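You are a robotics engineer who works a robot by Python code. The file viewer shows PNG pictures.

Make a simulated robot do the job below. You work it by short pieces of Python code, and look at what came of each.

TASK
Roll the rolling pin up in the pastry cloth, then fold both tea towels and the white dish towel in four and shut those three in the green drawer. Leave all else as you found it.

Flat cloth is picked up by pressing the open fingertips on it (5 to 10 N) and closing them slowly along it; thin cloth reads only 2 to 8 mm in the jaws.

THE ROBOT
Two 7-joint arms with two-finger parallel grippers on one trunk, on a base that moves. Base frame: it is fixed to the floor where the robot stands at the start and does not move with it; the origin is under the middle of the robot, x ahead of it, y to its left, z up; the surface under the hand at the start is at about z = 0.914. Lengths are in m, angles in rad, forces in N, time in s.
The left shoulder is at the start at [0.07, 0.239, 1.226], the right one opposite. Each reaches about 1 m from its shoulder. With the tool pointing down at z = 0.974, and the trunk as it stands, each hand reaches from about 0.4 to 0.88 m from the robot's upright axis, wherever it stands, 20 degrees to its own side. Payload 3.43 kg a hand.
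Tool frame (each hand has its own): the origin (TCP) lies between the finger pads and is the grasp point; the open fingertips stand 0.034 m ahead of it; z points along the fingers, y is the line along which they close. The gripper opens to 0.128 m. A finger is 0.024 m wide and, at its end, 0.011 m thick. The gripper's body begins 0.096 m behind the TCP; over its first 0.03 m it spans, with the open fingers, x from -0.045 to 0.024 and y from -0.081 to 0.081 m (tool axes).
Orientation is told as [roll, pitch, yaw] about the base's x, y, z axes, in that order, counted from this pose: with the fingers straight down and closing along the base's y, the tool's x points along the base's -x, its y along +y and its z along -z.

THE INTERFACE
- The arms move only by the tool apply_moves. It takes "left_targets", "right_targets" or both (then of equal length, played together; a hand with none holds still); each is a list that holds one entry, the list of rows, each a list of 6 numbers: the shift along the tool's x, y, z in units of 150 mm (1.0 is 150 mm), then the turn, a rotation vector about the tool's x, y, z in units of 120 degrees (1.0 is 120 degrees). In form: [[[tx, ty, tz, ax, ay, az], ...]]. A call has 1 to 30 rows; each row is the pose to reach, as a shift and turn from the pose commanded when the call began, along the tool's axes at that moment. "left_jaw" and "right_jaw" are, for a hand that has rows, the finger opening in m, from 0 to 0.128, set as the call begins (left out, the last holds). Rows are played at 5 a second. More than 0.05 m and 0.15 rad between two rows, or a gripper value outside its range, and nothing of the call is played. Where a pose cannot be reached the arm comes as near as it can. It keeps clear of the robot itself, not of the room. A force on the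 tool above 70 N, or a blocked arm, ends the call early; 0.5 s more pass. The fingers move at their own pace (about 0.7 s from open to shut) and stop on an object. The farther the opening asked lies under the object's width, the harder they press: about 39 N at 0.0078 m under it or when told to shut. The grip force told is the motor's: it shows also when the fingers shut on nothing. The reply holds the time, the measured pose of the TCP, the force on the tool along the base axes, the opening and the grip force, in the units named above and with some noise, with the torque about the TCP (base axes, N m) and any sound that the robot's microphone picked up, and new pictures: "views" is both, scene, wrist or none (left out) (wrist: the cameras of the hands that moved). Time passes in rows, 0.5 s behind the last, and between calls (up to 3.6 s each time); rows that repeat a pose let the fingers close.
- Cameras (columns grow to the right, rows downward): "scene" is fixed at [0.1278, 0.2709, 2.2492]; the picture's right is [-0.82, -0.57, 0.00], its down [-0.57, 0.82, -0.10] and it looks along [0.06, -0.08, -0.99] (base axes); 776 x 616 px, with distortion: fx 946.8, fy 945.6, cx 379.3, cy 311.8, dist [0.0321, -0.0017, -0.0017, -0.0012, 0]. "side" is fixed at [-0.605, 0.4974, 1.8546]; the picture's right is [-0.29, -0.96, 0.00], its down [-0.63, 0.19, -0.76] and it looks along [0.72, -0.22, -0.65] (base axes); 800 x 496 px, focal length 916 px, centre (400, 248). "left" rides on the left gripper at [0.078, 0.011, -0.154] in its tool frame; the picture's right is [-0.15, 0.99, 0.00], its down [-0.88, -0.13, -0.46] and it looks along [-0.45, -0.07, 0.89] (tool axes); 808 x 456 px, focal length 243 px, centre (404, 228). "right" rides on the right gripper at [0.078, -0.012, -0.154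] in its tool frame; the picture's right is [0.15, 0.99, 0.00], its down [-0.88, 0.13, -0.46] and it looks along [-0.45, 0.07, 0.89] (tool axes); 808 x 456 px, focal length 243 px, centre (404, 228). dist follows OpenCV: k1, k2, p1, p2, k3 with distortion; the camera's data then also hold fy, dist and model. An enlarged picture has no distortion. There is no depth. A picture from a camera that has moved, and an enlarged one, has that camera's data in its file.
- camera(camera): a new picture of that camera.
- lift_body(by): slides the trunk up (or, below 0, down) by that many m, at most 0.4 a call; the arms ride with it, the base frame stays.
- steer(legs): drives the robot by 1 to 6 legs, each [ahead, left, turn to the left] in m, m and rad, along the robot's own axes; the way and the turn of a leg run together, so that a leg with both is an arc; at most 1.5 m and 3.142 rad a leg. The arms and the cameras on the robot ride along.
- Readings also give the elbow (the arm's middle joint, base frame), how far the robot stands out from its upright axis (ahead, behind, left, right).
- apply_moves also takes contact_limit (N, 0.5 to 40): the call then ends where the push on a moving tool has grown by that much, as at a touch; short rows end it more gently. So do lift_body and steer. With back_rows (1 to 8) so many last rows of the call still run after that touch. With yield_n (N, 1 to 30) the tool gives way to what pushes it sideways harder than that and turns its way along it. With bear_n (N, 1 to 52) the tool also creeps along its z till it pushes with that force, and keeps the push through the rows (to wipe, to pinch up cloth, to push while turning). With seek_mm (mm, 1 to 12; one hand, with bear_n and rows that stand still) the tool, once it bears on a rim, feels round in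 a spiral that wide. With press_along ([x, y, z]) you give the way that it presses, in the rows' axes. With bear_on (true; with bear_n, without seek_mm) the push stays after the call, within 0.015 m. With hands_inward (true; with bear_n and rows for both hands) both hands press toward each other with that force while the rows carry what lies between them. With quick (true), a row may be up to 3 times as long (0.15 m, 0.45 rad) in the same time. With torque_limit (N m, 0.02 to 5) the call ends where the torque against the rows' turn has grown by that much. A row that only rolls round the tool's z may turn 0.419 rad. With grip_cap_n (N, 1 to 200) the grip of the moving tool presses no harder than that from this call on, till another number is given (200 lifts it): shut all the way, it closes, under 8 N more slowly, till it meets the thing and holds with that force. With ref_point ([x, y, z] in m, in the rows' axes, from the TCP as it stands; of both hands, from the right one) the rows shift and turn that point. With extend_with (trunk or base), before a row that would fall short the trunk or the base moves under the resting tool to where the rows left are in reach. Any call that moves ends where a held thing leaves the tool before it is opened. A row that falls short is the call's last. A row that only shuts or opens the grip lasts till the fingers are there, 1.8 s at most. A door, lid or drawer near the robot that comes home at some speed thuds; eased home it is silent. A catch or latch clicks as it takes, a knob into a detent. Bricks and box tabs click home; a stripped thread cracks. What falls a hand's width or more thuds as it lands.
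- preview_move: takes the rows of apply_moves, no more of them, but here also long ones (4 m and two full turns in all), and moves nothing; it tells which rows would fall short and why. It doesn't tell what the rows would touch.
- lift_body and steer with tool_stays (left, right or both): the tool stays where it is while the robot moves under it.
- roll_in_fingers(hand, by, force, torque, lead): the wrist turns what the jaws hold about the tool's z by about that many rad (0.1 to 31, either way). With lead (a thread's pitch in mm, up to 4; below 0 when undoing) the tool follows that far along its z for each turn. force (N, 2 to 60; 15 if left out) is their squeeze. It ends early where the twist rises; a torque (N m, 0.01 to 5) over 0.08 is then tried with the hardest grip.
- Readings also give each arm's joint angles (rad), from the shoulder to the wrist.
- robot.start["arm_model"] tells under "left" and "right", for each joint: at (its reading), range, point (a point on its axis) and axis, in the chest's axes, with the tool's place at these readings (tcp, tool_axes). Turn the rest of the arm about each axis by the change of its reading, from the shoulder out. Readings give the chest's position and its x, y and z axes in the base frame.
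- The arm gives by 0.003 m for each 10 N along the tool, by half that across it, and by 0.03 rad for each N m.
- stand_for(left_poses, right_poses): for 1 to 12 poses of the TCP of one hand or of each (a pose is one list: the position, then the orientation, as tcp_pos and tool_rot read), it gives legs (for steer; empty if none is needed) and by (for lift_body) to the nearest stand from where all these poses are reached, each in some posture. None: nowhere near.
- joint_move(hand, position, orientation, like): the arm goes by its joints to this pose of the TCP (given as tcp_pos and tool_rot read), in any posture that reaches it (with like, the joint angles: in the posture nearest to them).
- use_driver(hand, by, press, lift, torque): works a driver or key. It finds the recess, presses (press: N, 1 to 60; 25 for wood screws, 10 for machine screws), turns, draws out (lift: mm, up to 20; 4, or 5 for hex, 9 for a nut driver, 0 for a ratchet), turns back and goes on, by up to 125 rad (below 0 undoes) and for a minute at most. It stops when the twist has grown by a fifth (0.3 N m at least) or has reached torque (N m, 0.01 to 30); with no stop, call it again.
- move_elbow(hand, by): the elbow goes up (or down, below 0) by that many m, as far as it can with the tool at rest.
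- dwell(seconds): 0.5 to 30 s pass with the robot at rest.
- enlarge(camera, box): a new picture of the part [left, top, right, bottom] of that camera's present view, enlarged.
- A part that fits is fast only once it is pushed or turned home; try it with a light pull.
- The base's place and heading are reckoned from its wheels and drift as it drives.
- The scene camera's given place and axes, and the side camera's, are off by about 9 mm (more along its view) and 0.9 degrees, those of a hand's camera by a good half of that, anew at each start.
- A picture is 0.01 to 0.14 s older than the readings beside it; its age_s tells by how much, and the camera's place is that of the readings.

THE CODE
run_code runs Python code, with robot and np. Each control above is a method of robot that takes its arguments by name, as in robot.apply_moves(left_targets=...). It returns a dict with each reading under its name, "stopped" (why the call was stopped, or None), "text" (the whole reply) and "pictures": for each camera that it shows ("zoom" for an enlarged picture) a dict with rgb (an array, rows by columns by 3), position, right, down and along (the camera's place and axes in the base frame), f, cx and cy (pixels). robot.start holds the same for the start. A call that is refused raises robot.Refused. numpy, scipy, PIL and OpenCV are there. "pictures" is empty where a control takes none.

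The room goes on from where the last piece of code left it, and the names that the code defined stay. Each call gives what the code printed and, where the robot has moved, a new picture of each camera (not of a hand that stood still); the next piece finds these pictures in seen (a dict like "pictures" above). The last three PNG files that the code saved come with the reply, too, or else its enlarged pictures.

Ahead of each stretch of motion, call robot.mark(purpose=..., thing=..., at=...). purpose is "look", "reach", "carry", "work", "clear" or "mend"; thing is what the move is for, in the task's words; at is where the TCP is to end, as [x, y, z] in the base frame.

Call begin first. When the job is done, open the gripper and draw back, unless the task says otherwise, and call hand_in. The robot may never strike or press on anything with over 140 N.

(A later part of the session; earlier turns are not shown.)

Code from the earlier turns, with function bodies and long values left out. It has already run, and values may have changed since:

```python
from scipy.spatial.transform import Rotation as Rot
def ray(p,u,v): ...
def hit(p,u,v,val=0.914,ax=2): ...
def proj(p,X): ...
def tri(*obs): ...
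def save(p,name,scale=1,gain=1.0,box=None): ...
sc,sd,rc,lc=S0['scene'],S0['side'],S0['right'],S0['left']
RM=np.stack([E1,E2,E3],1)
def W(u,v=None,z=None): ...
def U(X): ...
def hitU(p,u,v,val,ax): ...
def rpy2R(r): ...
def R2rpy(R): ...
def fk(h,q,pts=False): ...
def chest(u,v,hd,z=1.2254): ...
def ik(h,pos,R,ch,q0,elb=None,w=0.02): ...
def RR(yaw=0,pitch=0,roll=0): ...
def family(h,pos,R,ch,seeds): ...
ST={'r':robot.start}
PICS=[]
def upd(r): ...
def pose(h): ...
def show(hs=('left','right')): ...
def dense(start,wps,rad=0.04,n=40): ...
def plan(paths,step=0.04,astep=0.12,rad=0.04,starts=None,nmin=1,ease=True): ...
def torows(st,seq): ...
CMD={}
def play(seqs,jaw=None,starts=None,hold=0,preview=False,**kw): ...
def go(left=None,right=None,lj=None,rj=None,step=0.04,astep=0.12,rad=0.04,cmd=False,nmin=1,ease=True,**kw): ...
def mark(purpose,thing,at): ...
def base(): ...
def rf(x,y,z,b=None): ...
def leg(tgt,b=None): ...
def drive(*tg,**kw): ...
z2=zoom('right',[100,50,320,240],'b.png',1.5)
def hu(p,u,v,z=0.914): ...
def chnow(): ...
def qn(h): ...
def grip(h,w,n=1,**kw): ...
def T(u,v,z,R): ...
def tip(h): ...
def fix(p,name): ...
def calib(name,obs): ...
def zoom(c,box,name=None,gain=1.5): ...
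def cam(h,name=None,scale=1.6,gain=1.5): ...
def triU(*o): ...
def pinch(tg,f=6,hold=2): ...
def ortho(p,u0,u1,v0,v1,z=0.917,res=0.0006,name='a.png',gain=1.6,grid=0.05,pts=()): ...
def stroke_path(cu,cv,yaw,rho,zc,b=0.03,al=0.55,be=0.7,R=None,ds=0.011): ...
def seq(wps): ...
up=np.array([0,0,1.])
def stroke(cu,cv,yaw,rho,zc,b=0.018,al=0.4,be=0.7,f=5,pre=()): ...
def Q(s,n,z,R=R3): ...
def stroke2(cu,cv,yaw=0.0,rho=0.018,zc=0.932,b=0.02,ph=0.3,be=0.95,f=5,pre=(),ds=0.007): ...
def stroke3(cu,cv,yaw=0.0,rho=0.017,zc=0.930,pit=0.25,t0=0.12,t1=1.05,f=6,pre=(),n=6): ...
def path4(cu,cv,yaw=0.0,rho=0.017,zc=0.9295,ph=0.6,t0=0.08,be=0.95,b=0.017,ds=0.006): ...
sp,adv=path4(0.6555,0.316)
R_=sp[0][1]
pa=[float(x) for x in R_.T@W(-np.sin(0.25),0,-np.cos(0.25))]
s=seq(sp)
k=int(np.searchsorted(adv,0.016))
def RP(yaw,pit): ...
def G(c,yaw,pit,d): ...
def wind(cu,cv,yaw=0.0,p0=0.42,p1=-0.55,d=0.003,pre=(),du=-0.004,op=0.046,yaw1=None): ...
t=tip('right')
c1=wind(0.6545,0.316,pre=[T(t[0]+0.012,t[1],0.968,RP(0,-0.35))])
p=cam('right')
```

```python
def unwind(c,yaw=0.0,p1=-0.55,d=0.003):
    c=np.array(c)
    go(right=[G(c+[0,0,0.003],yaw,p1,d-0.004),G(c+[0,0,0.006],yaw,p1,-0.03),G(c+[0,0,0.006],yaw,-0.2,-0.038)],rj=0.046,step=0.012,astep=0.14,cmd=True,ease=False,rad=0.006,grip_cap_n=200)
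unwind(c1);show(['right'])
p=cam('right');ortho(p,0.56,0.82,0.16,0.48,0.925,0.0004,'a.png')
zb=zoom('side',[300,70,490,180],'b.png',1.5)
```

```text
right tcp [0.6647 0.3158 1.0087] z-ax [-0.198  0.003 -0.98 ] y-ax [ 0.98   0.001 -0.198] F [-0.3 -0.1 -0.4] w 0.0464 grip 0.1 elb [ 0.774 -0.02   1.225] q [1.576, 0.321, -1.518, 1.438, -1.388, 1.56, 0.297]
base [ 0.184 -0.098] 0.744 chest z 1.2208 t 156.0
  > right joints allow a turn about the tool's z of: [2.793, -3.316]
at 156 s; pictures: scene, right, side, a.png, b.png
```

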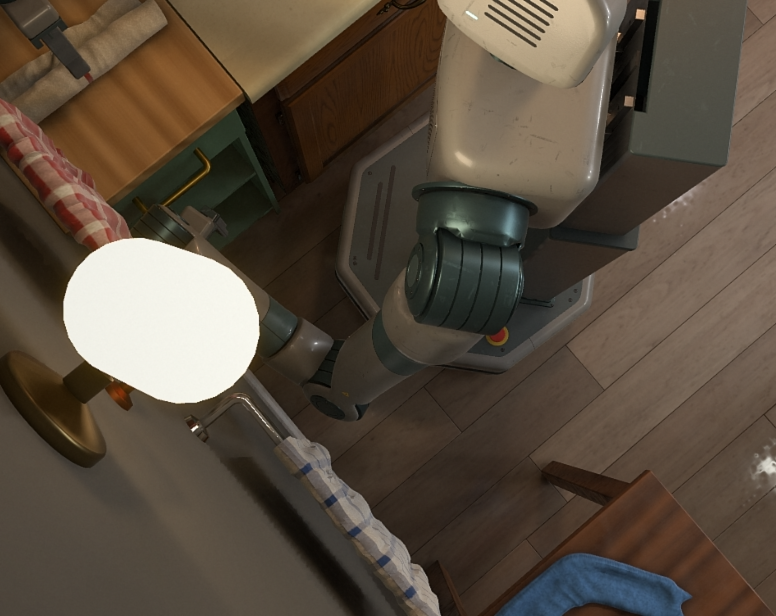

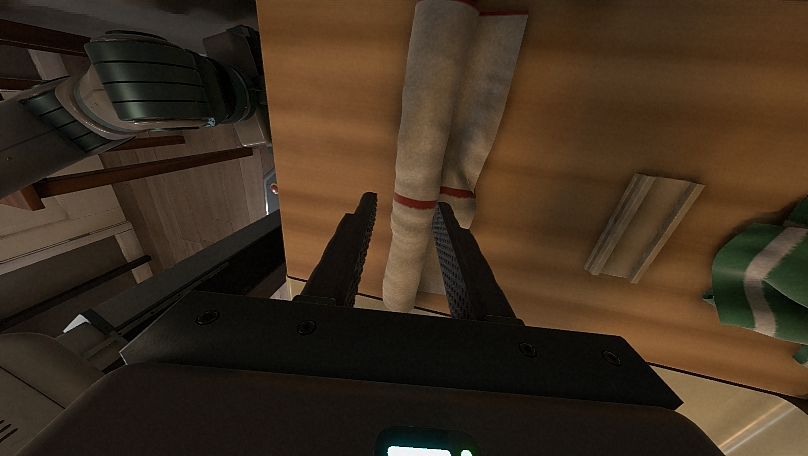

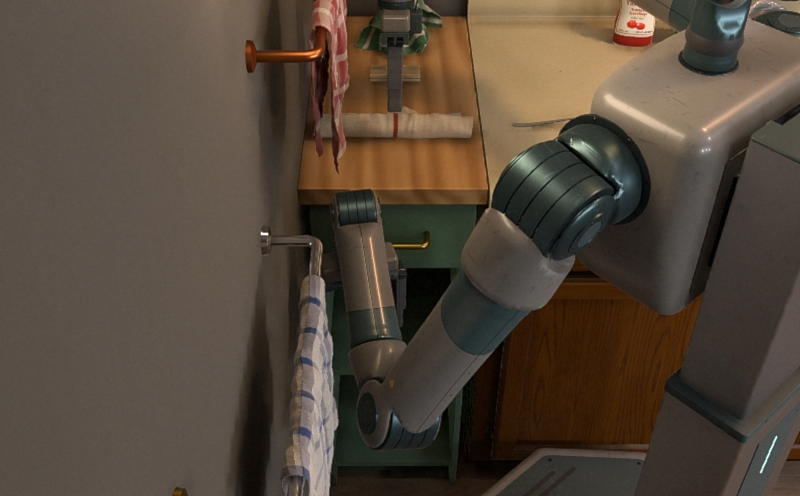

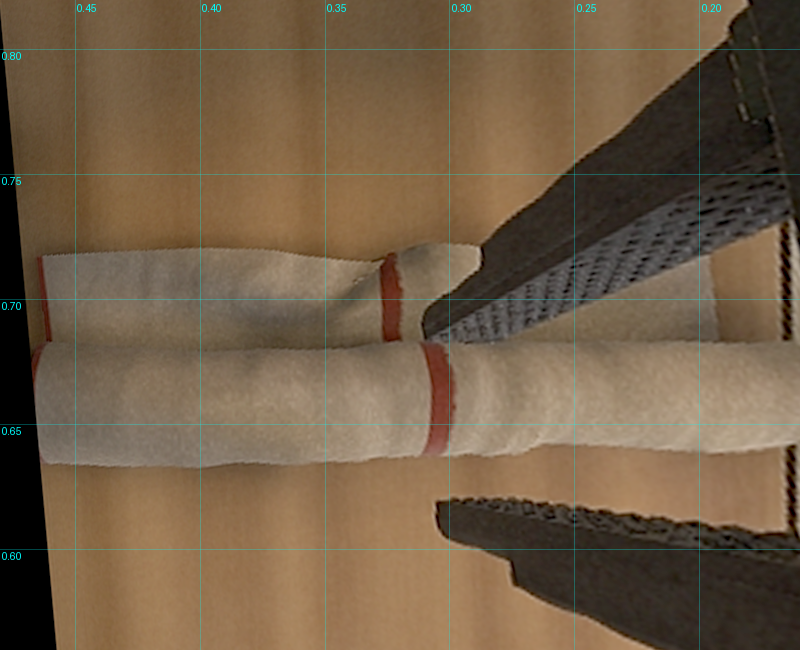

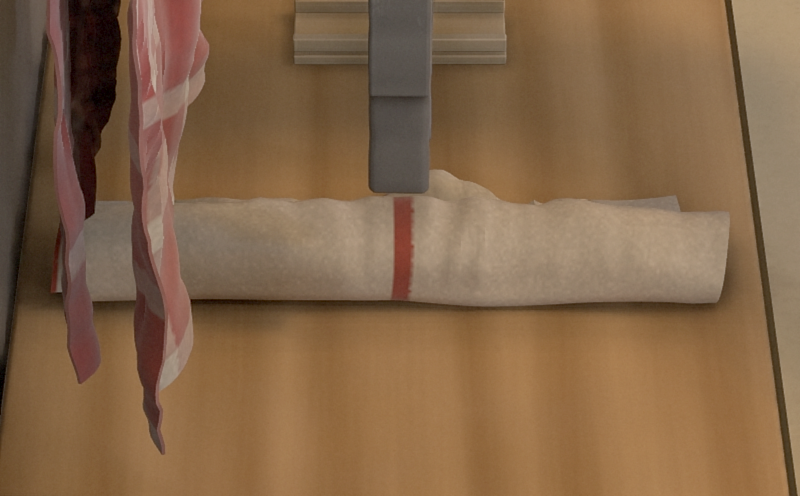

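```python
c1=wind(0.661,0.316,yaw=0.015,du=-0.002,yaw1=0.02);unwind(c1,0.02);show(['right'])
p=cam('right');ortho(p,0.56,0.82,0.16,0.48,0.925,0.0004,'a.png')
zb=zoom('side',[300,70,490,180],'b.png',1.5)
```

```text
right tcp [0.6482 0.3156 0.9595] z-ax [ 0.403  0.002 -0.915] y-ax [0.915 0.015 0.403] F [ 0.3 -0.9  0.1] w 0.0464 grip 0.0 elb [0.735 0.038 1.249] q [1.655, 0.157, -1.796, 1.688, -1.834, 1.621, 0.707]
base [ 0.184 -0.098] 0.744 chest z 1.2208 t 158.7
  > right joints allow a turn about the tool's z of: [2.443, -3.665]
w 0.0328 17.9
right tcp [0.6758 0.3164 0.9598] z-ax [-0.523 -0.011 -0.853] y-ax [ 0.852  0.014 -0.523] F [-0.9 -0.5  0. ] w 0.032 grip 17.8 elb [ 0.77  -0.021  1.163] q [1.421, 0.319, -1.442, 1.175, -1.187, 1.585, 0.014]
base [ 0.184  -0.0981] 0.744 chest z 1.2208 t 162.2
  > right joints allow a turn about the tool's z of: [3.491, -2.967]
right tcp [0.674  0.3162 1.0092] z-ax [-0.2   -0.003 -0.98 ] y-ax [ 0.98   0.015 -0.2  ] F [-0.1 -0.3 -0.5] w 0.0456 grip 0.0 elb [ 0.774 -0.019  1.227] q [1.581, 0.321, -1.525, 1.407, -1.377, 1.569, 0.253]
base [ 0.184 -0.098] 0.744 chest z 1.2208 t 163.9
  > right joints allow a turn about the tool's z of: [2.793, -3.142]
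at 164 s; pictures: scene, right, side, a.png, b.png
```

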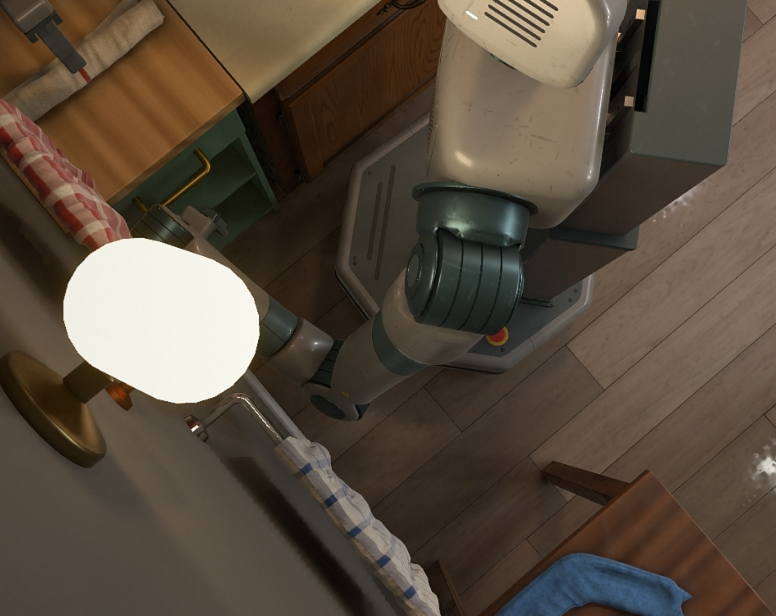

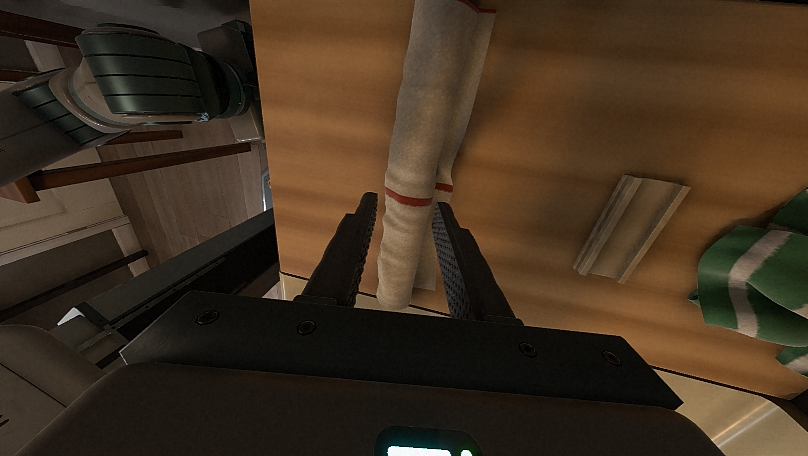

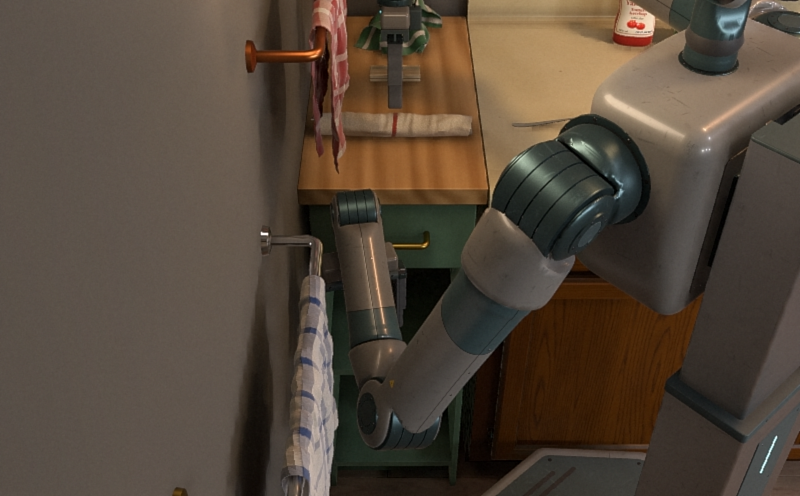

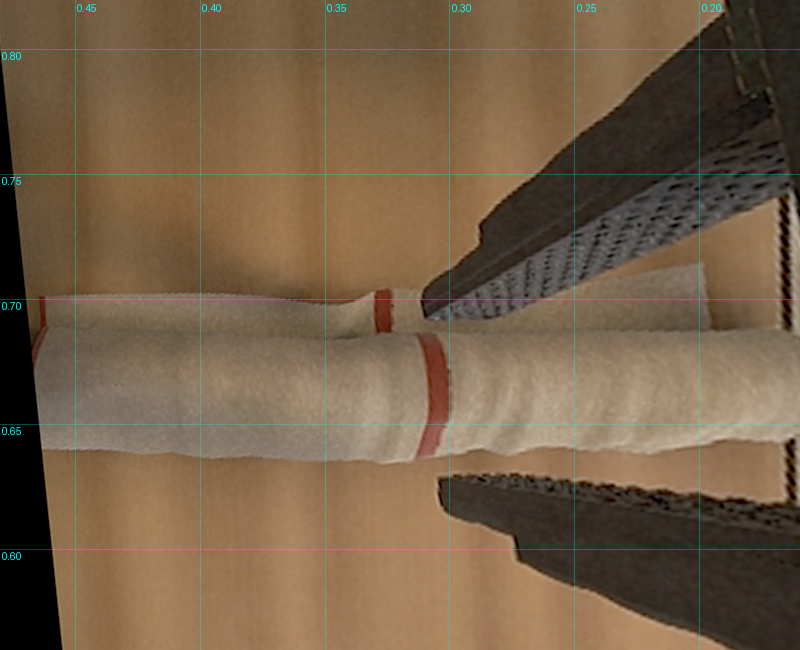

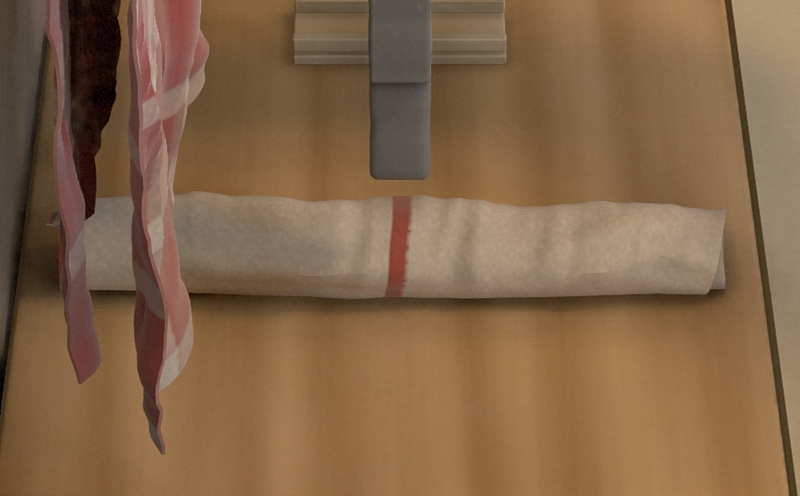

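```python
c1=wind(0.662,0.316,yaw=0.005,du=0.0,yaw1=0.025);unwind(c1,0.025);show(['right'])
p=cam('right');ortho(p,0.56,0.82,0.16,0.48,0.925,0.0004,'a.png')
zb=zoom('side',[300,70,490,180],'b.png',1.5)
```

```text
right tcp [0.6486 0.3161 0.9593] z-ax [ 0.407  0.006 -0.913] y-ax [0.913 0.013 0.407] F [ 0.3 -1.1  0.2] w 0.0456 grip 0.1 elb [0.734 0.039 1.255] q [1.669, 0.155, -1.817, 1.689, -1.827, 1.602, 0.714]
base [ 0.184 -0.098] 0.744 chest z 1.2211 t 166.6
  > right joints allow a turn about the tool's z of: [2.443, -3.665]
w 0.0328 18.9
right tcp [0.6776 0.3164 0.9599] z-ax [-0.521 -0.015 -0.854] y-ax [ 0.853  0.024 -0.521] F [-0.8  0.2 -0.5] w 0.0332 grip 19.6 elb [ 0.771 -0.021  1.167] q [1.431, 0.318, -1.461, 1.166, -1.175, 1.58, -0.005]
base [ 0.184  -0.0981] 0.744 chest z 1.2211 t 170.4
  > right joints allow a turn about the tool's z of: [3.491, -2.967]
right tcp [0.6762 0.317  1.0088] z-ax [-0.199 -0.01  -0.98 ] y-ax [ 0.98   0.025 -0.2  ] F [-0.5 -0.1 -0.4] w 0.0464 grip 0.1 elb [ 0.774 -0.018  1.231] q [1.592, 0.318, -1.546, 1.393, -1.363, 1.562, 0.232]
base [ 0.184 -0.098] 0.744 chest z 1.221 t 172.1
  > right joints allow a turn about the tool's z of: [3.142, -3.142]
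at 172 s; pictures: scene, side, a.png, b.png
```

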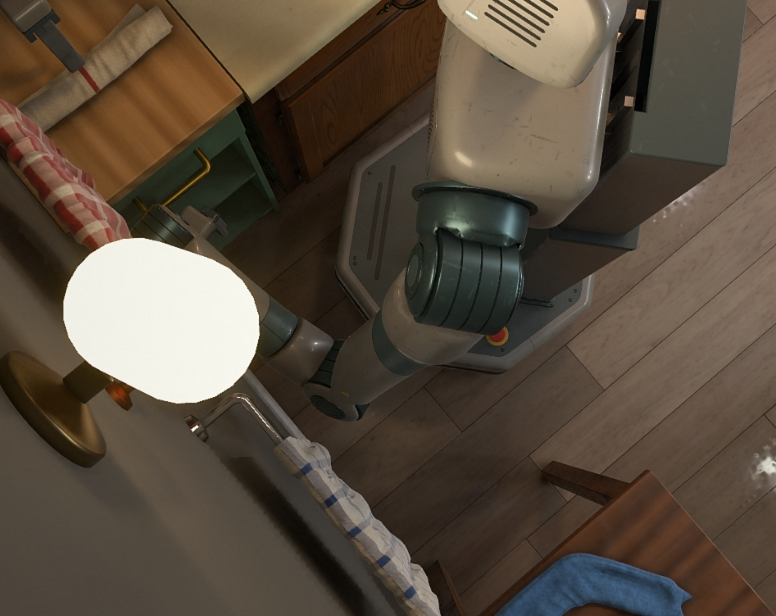

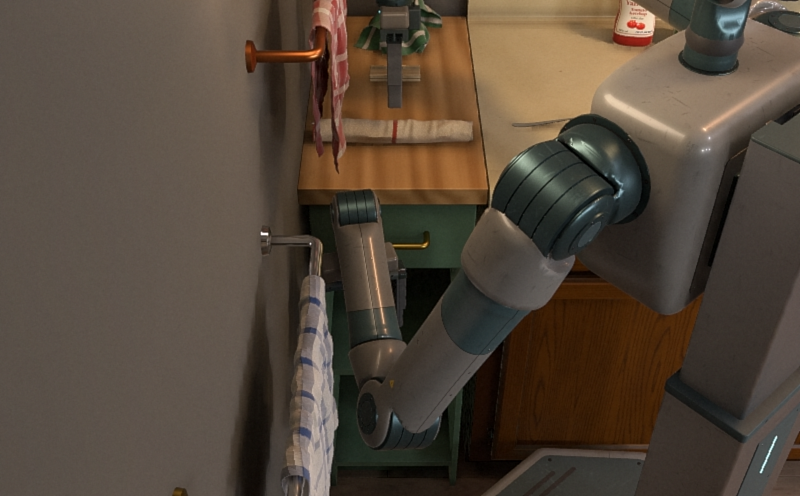

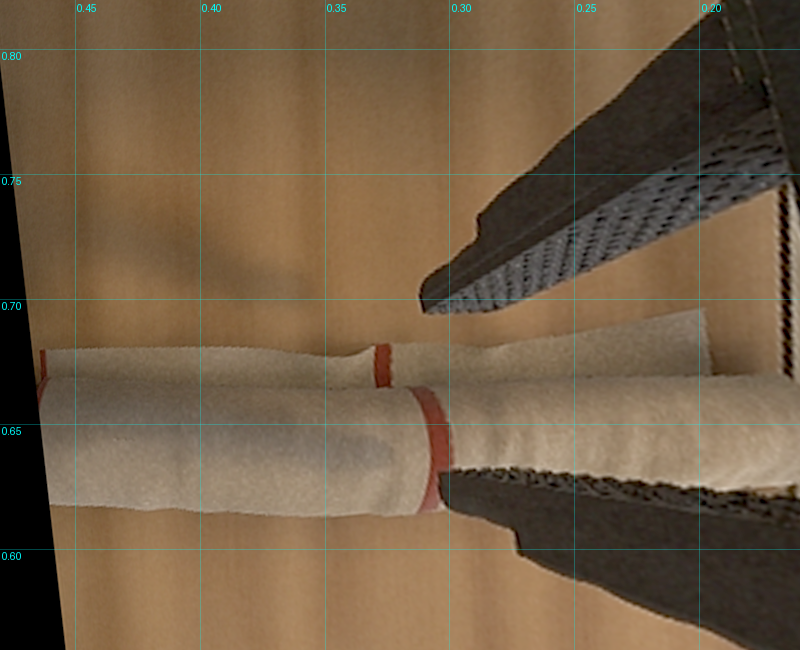

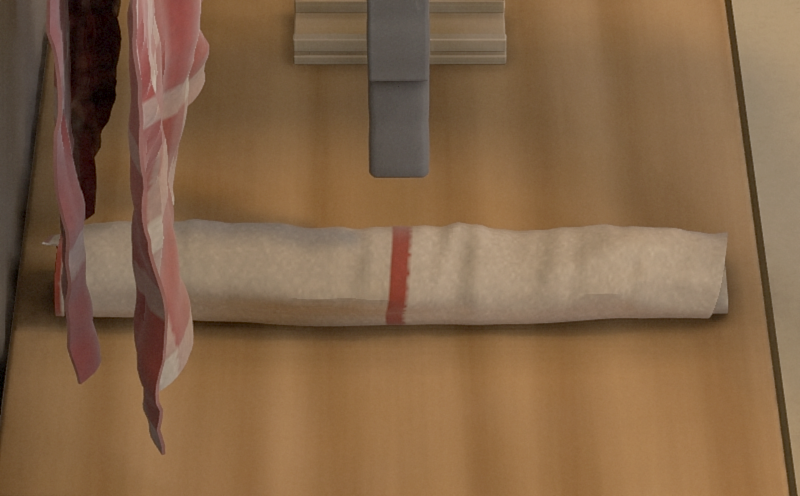

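```python
def wind2(cu,cv,yaw,p0=0.55,p1=-0.8,d=0.001,du=0.022,dz=0.0035,op=0.044):
    c=np.array([cu,cv,0.931])
    mark('work','rolling pin in the pastry cloth',G(c,yaw,p0,d)[0])
    go(right=[G(c,yaw,p0,-0.038)],rj=op,step=0.025,astep=0.14,rad=0.012,grip_cap_n=200,ease=False)
    go(right=[G(c,yaw,p0,d)],step=0.014,cmd=True,ease=False);show(['right'])
    grip('right',0.0,grip_cap_n=20);print('w',ST['r']['right_width'],ST['r']['right_finger_force'])
    if ST['r']['right_width']<0.028:return None
    wp=[G(c+[du*s,0,dz*s+0.003*np.sin(np.pi*s)],yaw,p0+(p1-p0)*s,d) for s in np.linspace(0,1,7)[1:]]
    go(right=wp,astep=0.12,cmd=True,rad=0);show(['right'])
    return c+[du,0,dz]
c1=wind2(0.6425,0.316,0.02)
zc=zoom('right',[300,100,520,270],'c.png',2.0)
if c1 is not None and ST['r']['right_width']>0.028:
    go(right=[G(c1+[0.004,0,0.003],0.02,-0.8,-0.002),G(c1+[0.008,0,0.006],0.02,-0.8,-0.022),G(c1+[0.008,0,0.012],0.02,-0.35,-0.045)],rj=0.046,step=0.011,astep=0.14,cmd=True,ease=False,rad=0.006,grip_cap_n=200)
p=cam('right');ortho(p,0.56,0.82,0.16,0.48,0.925,0.0004,'a.png')
zb=zoom('side',[300,70,490,180],'b.png',1.5)
```

```text
right tcp [0.6236 0.3157 0.9603] z-ax [ 0.522  0.015 -0.853] y-ax [0.852 0.019 0.523] F [ 0.  -1.1  1.5] w 0.0432 grip 0.1 elb [0.709 0.065 1.268] q [1.7, 0.066, -1.887, 1.738, -1.871, 1.651, 0.841]
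base [ 0.184 -0.098] 0.744 chest z 1.2221 t 175.0
  > right joints allow a turn about the tool's z of: [2.269, -3.84]
w 0.032 18.8
right tcp [0.6881 0.3156 0.9584] z-ax [-0.714 -0.012 -0.7  ] y-ax [ 0.699  0.018 -0.715] F [-0.6 -0.1  1. ] w 0.032 grip 18.4 elb [ 0.76  -0.009  1.144] q [1.372, 0.279, -1.41, 0.927, -1.005, 1.691, -0.175]
base [ 0.184 -0.098] 0.744 chest z 1.222 t 179.3
  > right joints allow a turn about the tool's z of: [3.665, -2.793]
at 181 s; pictures: scene, right, side, c.png, a.png, b.png
```

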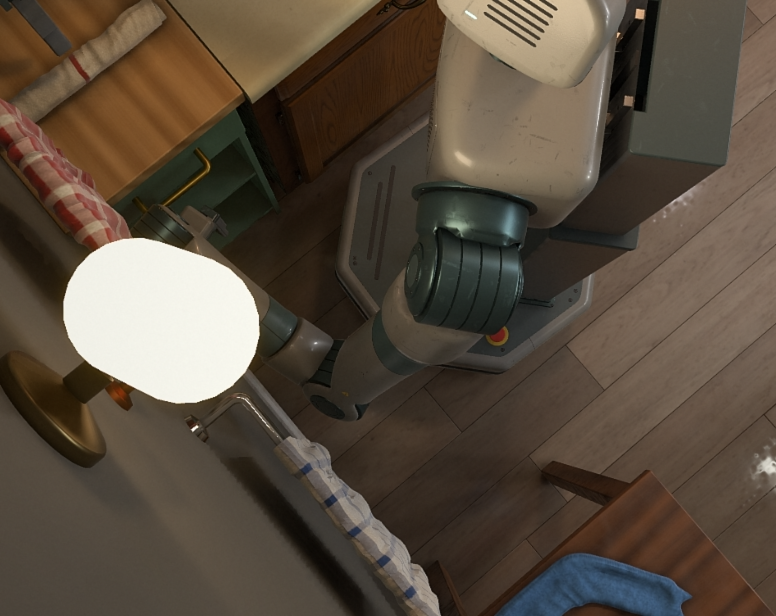

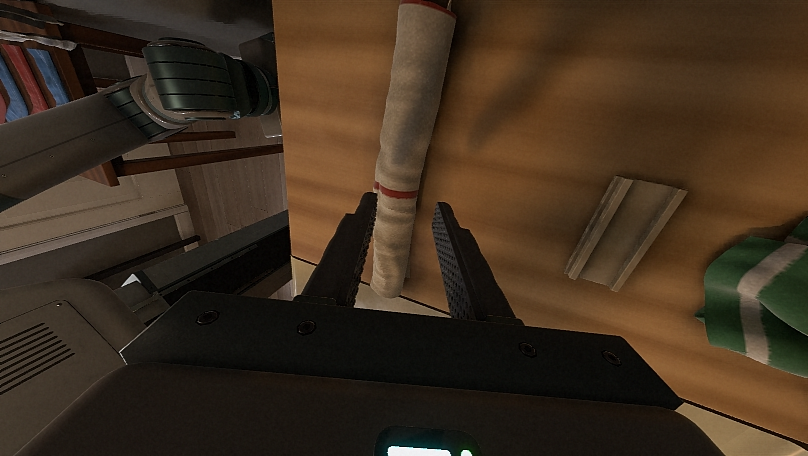

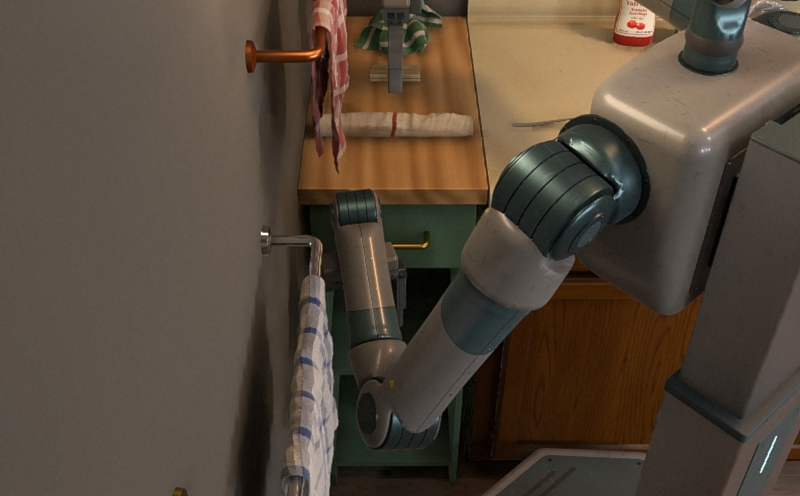

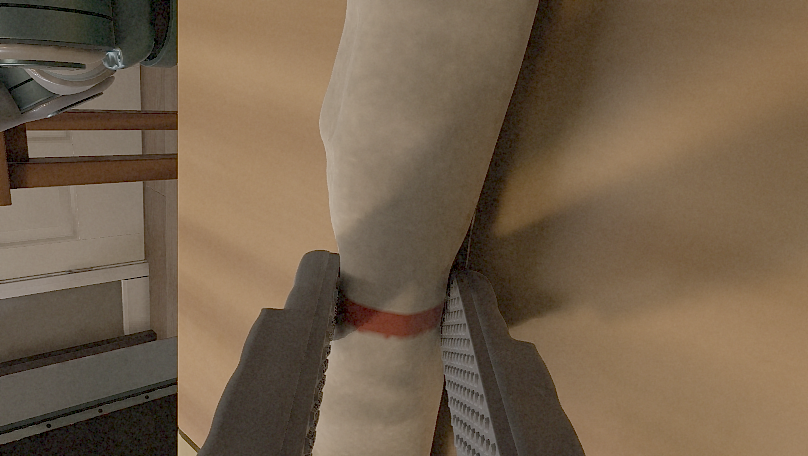

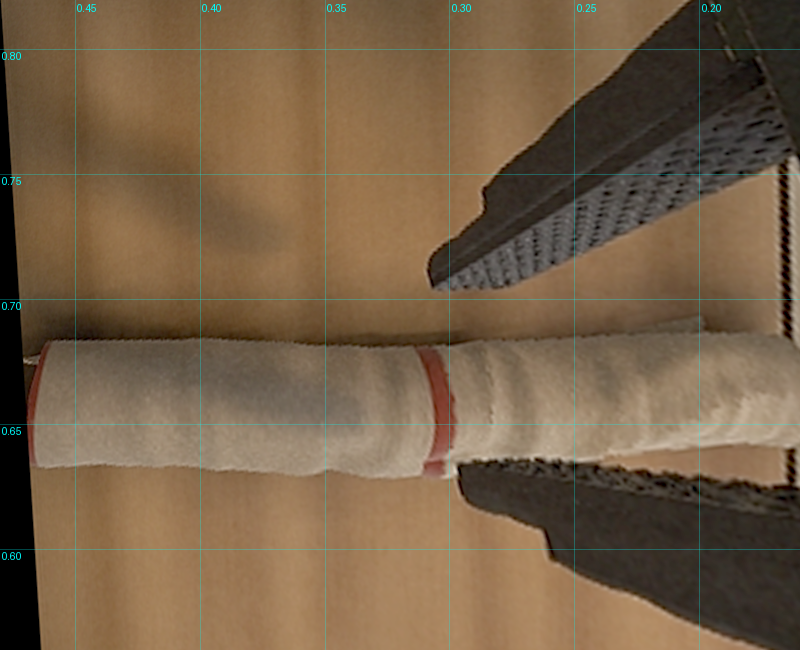

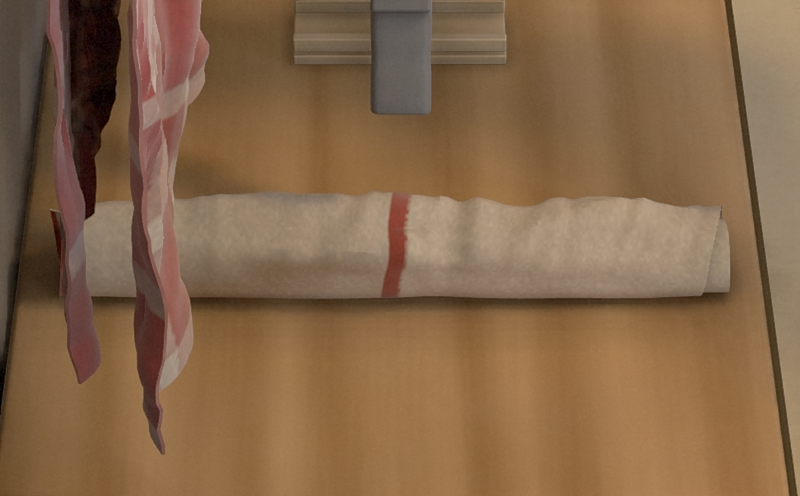

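```python
for i,(k,p_,ps) in enumerate(PICS):print(i,k,U(ps[0]).round(2),U(ps[1][:,2]).round(2),end=' | ')
ims=[]
idx=[i for i,(k,p_,ps) in enumerate(PICS) if abs(U(ps[0])[0]-0.6855)<0.003 and U(ps[0])[2]>1.03][0]
ortho(rc,0.4,1.2,-1.0,0.3,0.914,0.0013,'a.png',grid=0.1)
ortho(PICS[idx][1],0.4,1.2,-1.0,0.3,0.914,0.0013,'b.png',grid=0.1)
zoom('side',[560,0,800,150],'c.png',1.4);
```

```text
0 right [0.78 0.3  1.07] [ 0.1   0.   -0.99] | 1 right [0.87 0.32 1.02] [ 0.  0. -1.] | 2 right [0.62 0.32 0.97] [ 0.  0. -1.] | 3 right [0.62 0.31 0.96] [-0. -0. -1.] | 4 right [0.55 0.31 0.95] [-0. -0. -1.] | 5 right [0.67 0.31 0.99] [-0.43 -0.01 -0.9 ] | 6 right [0.69 0.31 0.97] [-0.52  0.01 -0.85] | 7 right [0.69 0.28 1.03] [-0.15  0.   -0.99] | 8 right [0.71 0.19 0.96] [-0.75  0.   -0.66] | 9 right [0.66 0.34 1.03] [-0.24  0.1  -0.96] | 10 right [0.7  0.43 0.97] [-0.58  0.41 -0.71] | 11 right [0.66 0.32 1.03] [ 0. -0. -1.] | 12 right [0.73 0.32 0.97] [-0.  0. -1.] | 13 right [0.72 0.31 0.98] [-0. -0. -1.] | 14 right [0.75 0.31 0.98] [-0. -0. -1.] | 15 right [0.7  0.32 1.  ] [ 0.01  0.   -1.  ] | 16 right [0.72 0.31 0.96] [ 0. -0. -1.] | 17 right [0.67 0.32 0.96] [-0.11 -0.   -0.99] | 18 right [0.75 0.32 0.98] [-0.  0. -1.] | 19 right [0.68 0.32 0.97] [ 0.01  0.   -1.  ] | 20 right [0.78 0.31 0.97] [-0. -0. -1.] | 21 right [0.67 0.32 1.  ] [-0.  0. -1.] | 22 right [0.73 0.32 0.98] [-0.    0.01 -1.  ] | 23 right [0.73 0.32 1.  ] [ 0.   -0.01 -1.  ] | 24 right [0.81 0.32 0.98] [-0.    0.01 -1.  ] | 25 right [0.85 0.32 1.01] [-0.   -0.01 -1.  ] | 26 right [0.76 0.32 0.96] [ 0.01 -0.   -1.  ] | 27 right [0.74 0.32 1.01] [-0.  0. -1.] | 28 right [0.73 0.32 1.01] [-0.  0. -1.] | 29 right [0.79 0.35 1.01] [-0. -0. -1.] | 30 right [0.63 0.31 1.01] [ 0.  0. -1.] | 31 right [0.69 0.31 0.96]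 [-0.29 -0.   -0.96] | 32 right [0.65 0.32 0.98] [-0.05  0.01 -1.  ] | 33 right [0.69 0.32 0.97] [ 0.25 -0.01 -0.97] | 34 right [0.7  0.32 0.96] [-0.57  0.   -0.82] | 35 right [0.67 0.32 0.96] [-0.52  0.   -0.85] | 36 right [0.66 0.32 1.01] [-0.2   0.   -0.98] | 37 right [0.67 0.32 1.01] [-0.2  -0.   -0.98] | 38 right [0.68 0.32 1.01] [-0.2  -0.01 -0.98] | 39 right [0.7  0.32 1.02] [-0.34 -0.   -0.94] |
at 181 s; pictures: a.png, b.png, c.png
```

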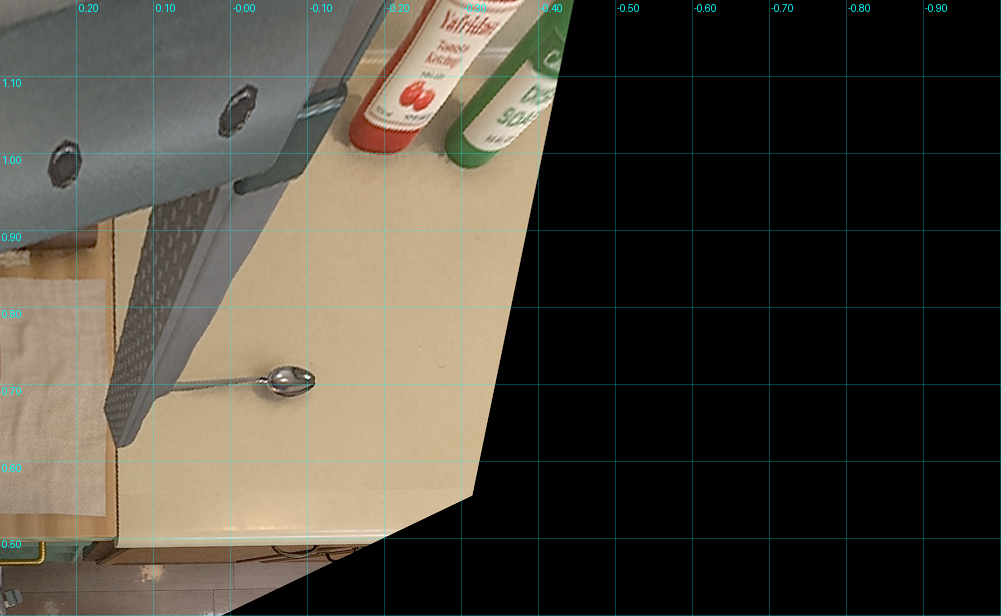

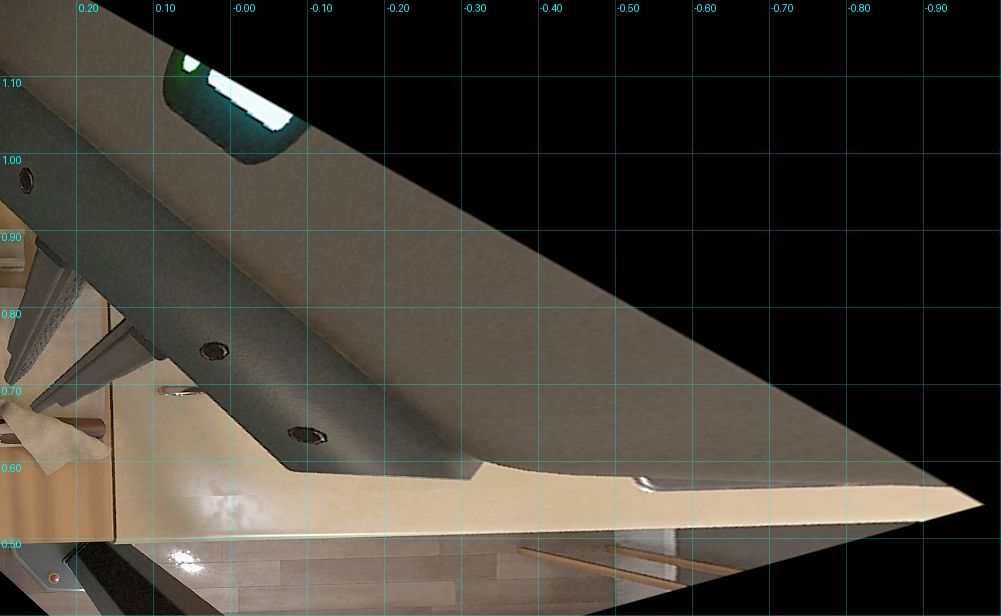

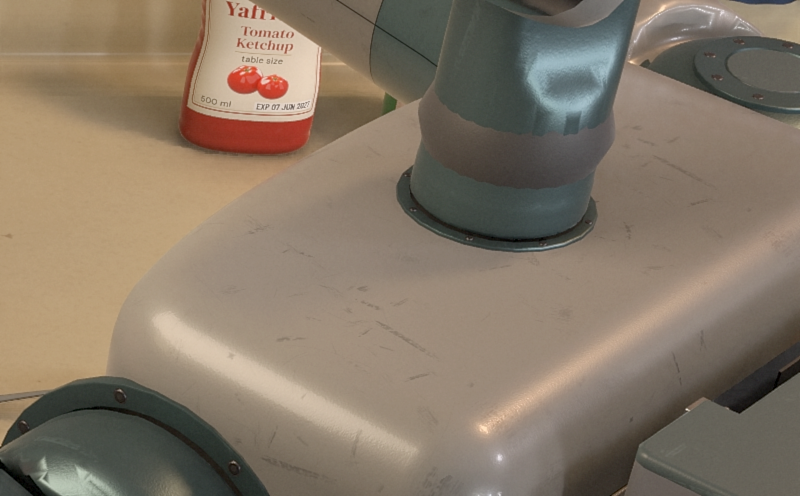

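```python
wp=[T(0.80,0.30,1.04,RR(-0.9,0.1)),T(0.99,0.26,1.04,RR(0,0.4))]
print(go(right=wp,preview=True))
mark('reach','green tea towel',wp[-1][0])
r=go(right=wp,step=0.04,astep=0.14,rad=0.06,rj=0.05);show(['right'])
pg=cam('right','a.png')
zg=zoom('right',[330,130,620,330],'b.png',1.8)
zs=zoom('side',[345,0,455,65],'c.png',1.5)
```

```text
every row is in reach
right tcp [0.9771 0.2598 1.0704] z-ax [ 0.386 -0.004 -0.923] y-ax [-0.002  1.    -0.005] F [ 0.9 -0.1  0. ] w 0.05 grip 0.0 elb [ 0.791 -0.068  1.288] q [1.752, 0.436, -1.742, 1.098, -1.775, 1.497, -1.733]
base [ 0.184 -0.098] 0.744 chest z 1.2203 t 184.8
  > right joints allow a turn about the tool's z of: [4.887, -1.222]
at 185 s; pictures: scene, right, side, a.png, b.png, c.png
```

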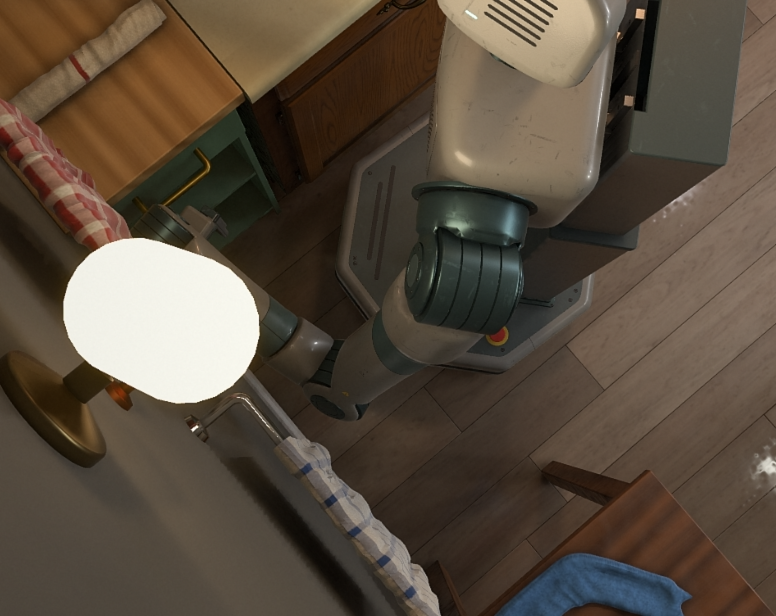

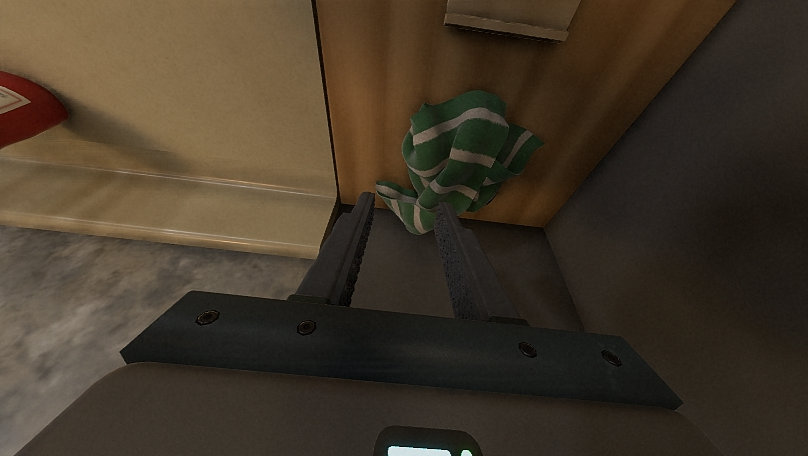

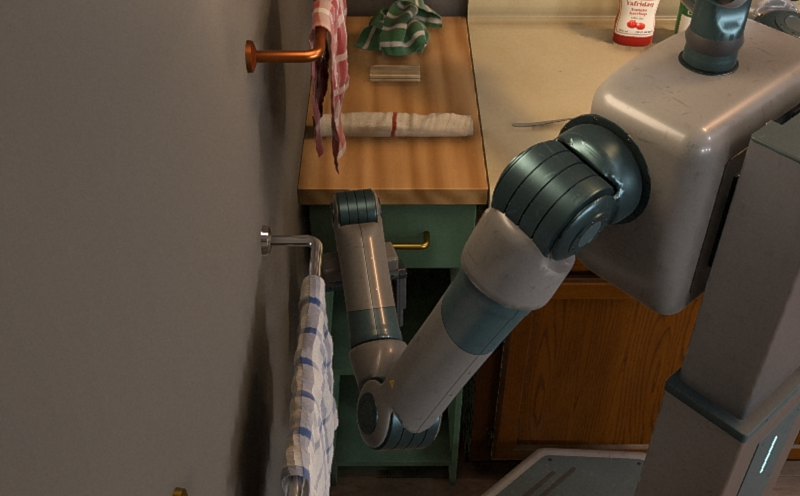

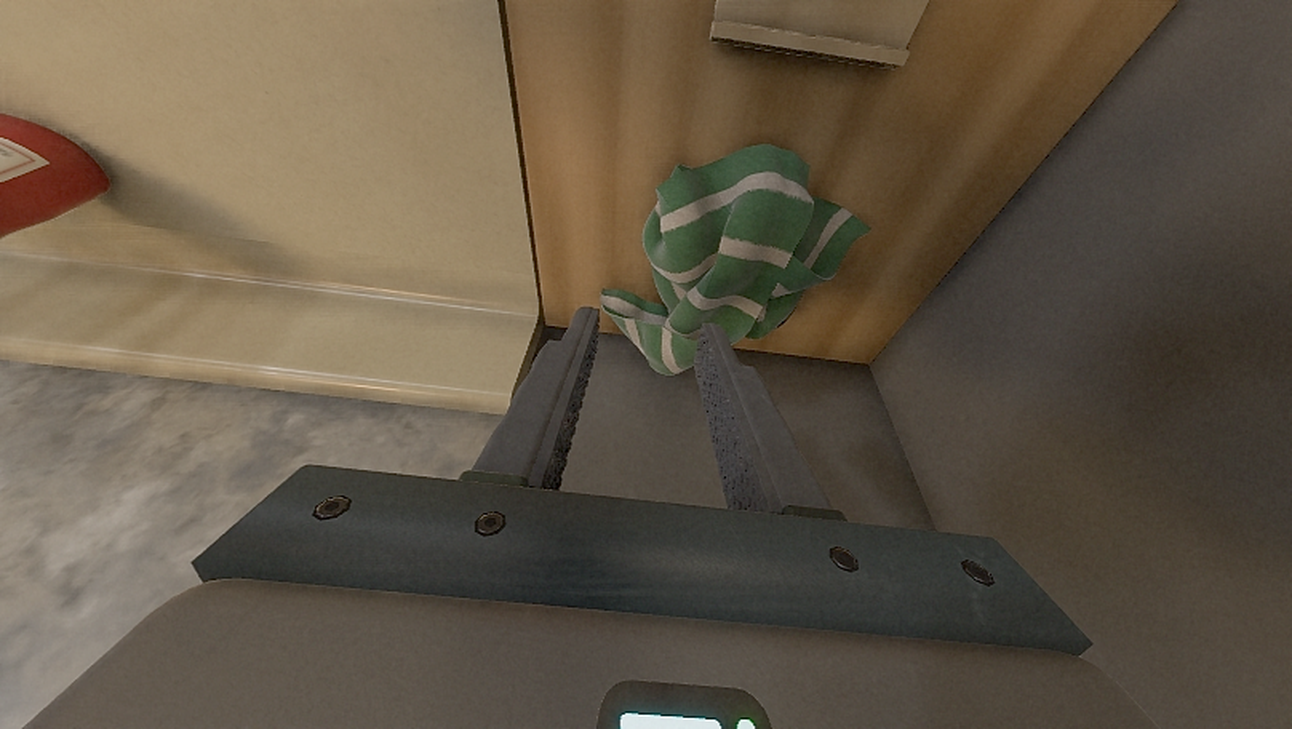

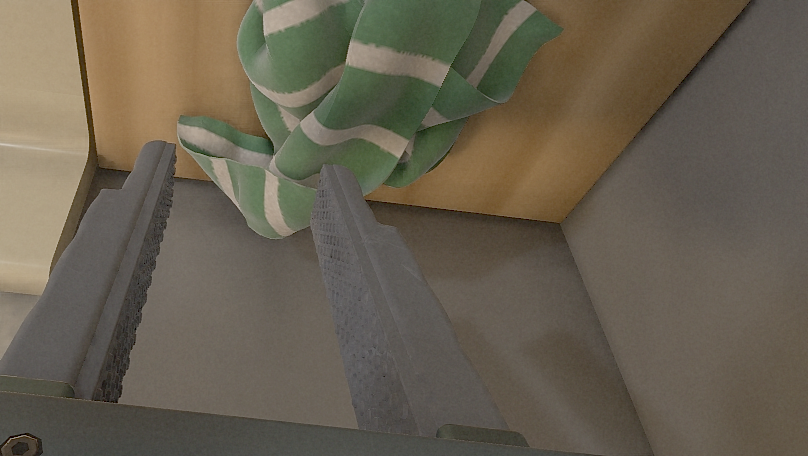

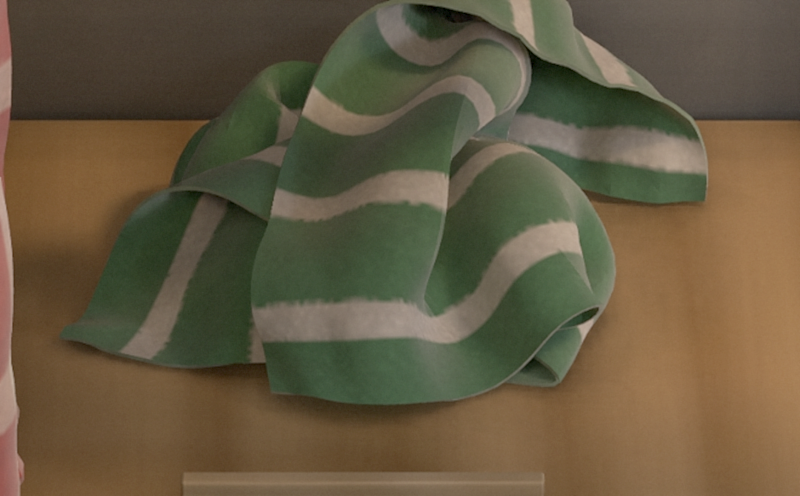

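```python
print('D',triU((zg,181,116),(z2,342,45)),triU((zs,705,202),(z2,342,45)))
print('D hem',triU((zg,178,137),(z2,291,52)))
print('short edge',triU((zg,272,143),(z2,353,176)))
print('A',triU((zg,563,30),(z2,563,425),(zs,62,338)))
print('B',triU((z2,612,343),(zs,272,393)))
zoom('right',[355,160,445,240],'a.png',1.9);zoom('side',[405,5,455,38],'b.png',1.6);
ortho(z2,0.92,1.14,0.18,0.44,0.92,0.0003,'c.png',grid=0.02);
```

```text
D (array([1.076 , 0.2227, 0.9062]), [0.001, 0.001]) (array([1.0685, 0.2216, 0.9151]), [0.0004, 0.0004])
D hem (array([1.0325, 0.2279, 0.9756]), [0.0014, 0.0014])
short edge (array([1.0735, 0.282 , 0.9211]), [0.0002, 0.0002])
A (array([0.9723, 0.4098, 0.9206]), [0.0016, 0.0011, 0.0027])
B (array([0.9362, 0.3479, 0.9231]), [0.0016, 0.0016])
at 185 s; pictures: a.png, b.png, c.png
```

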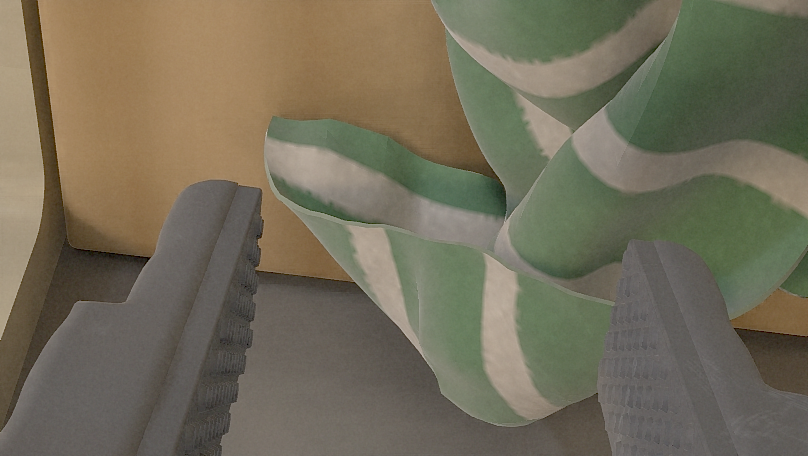

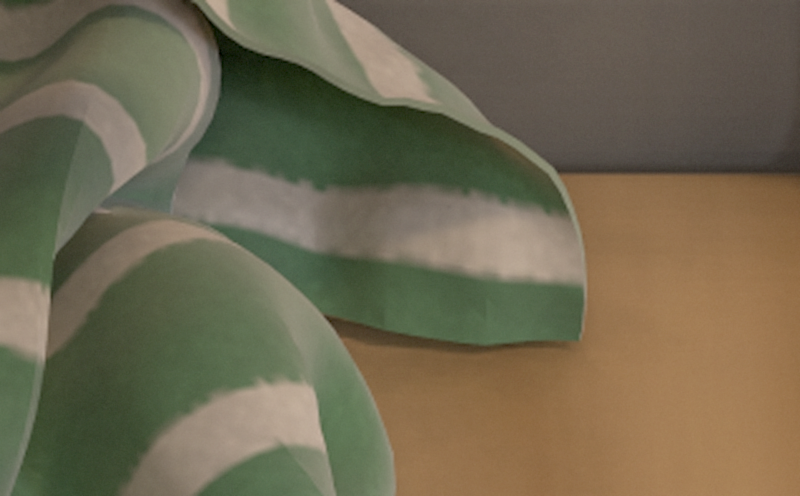

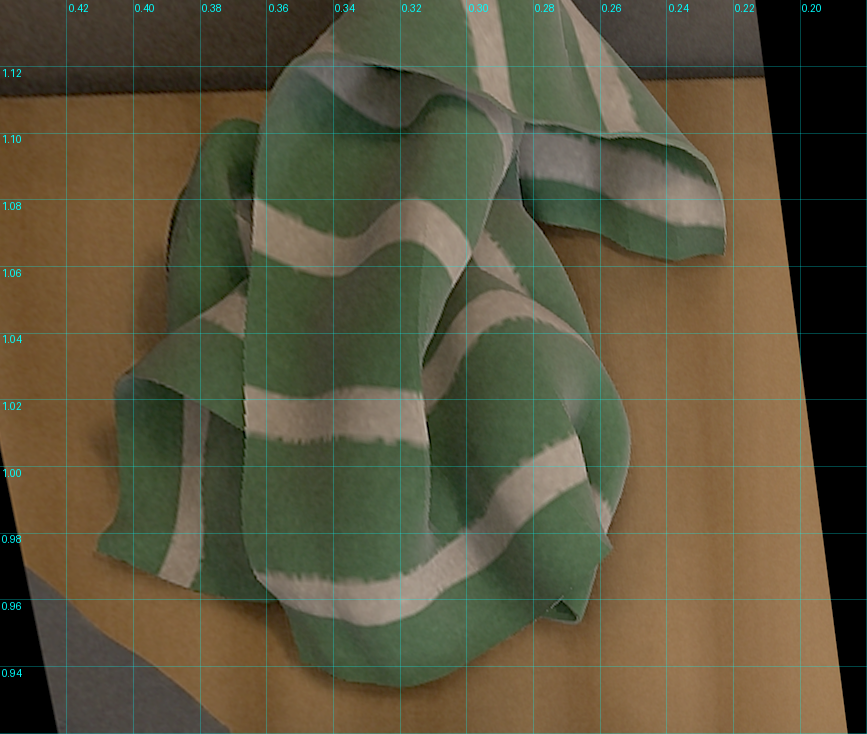

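```python
zb=zoom('right',[440,75,560,175],'a.png',1.9)
ortho(zb,0.91,1.03,0.29,0.43,0.918,0.0002,'b.png',grid=0.01);
ortho(PICS[25][1],0.91,1.05,0.24,0.43,0.918,0.00025,'c.png',grid=0.01,gain=2.0);
```

```text
at 185 s; pictures: a.png, b.png, c.png
```

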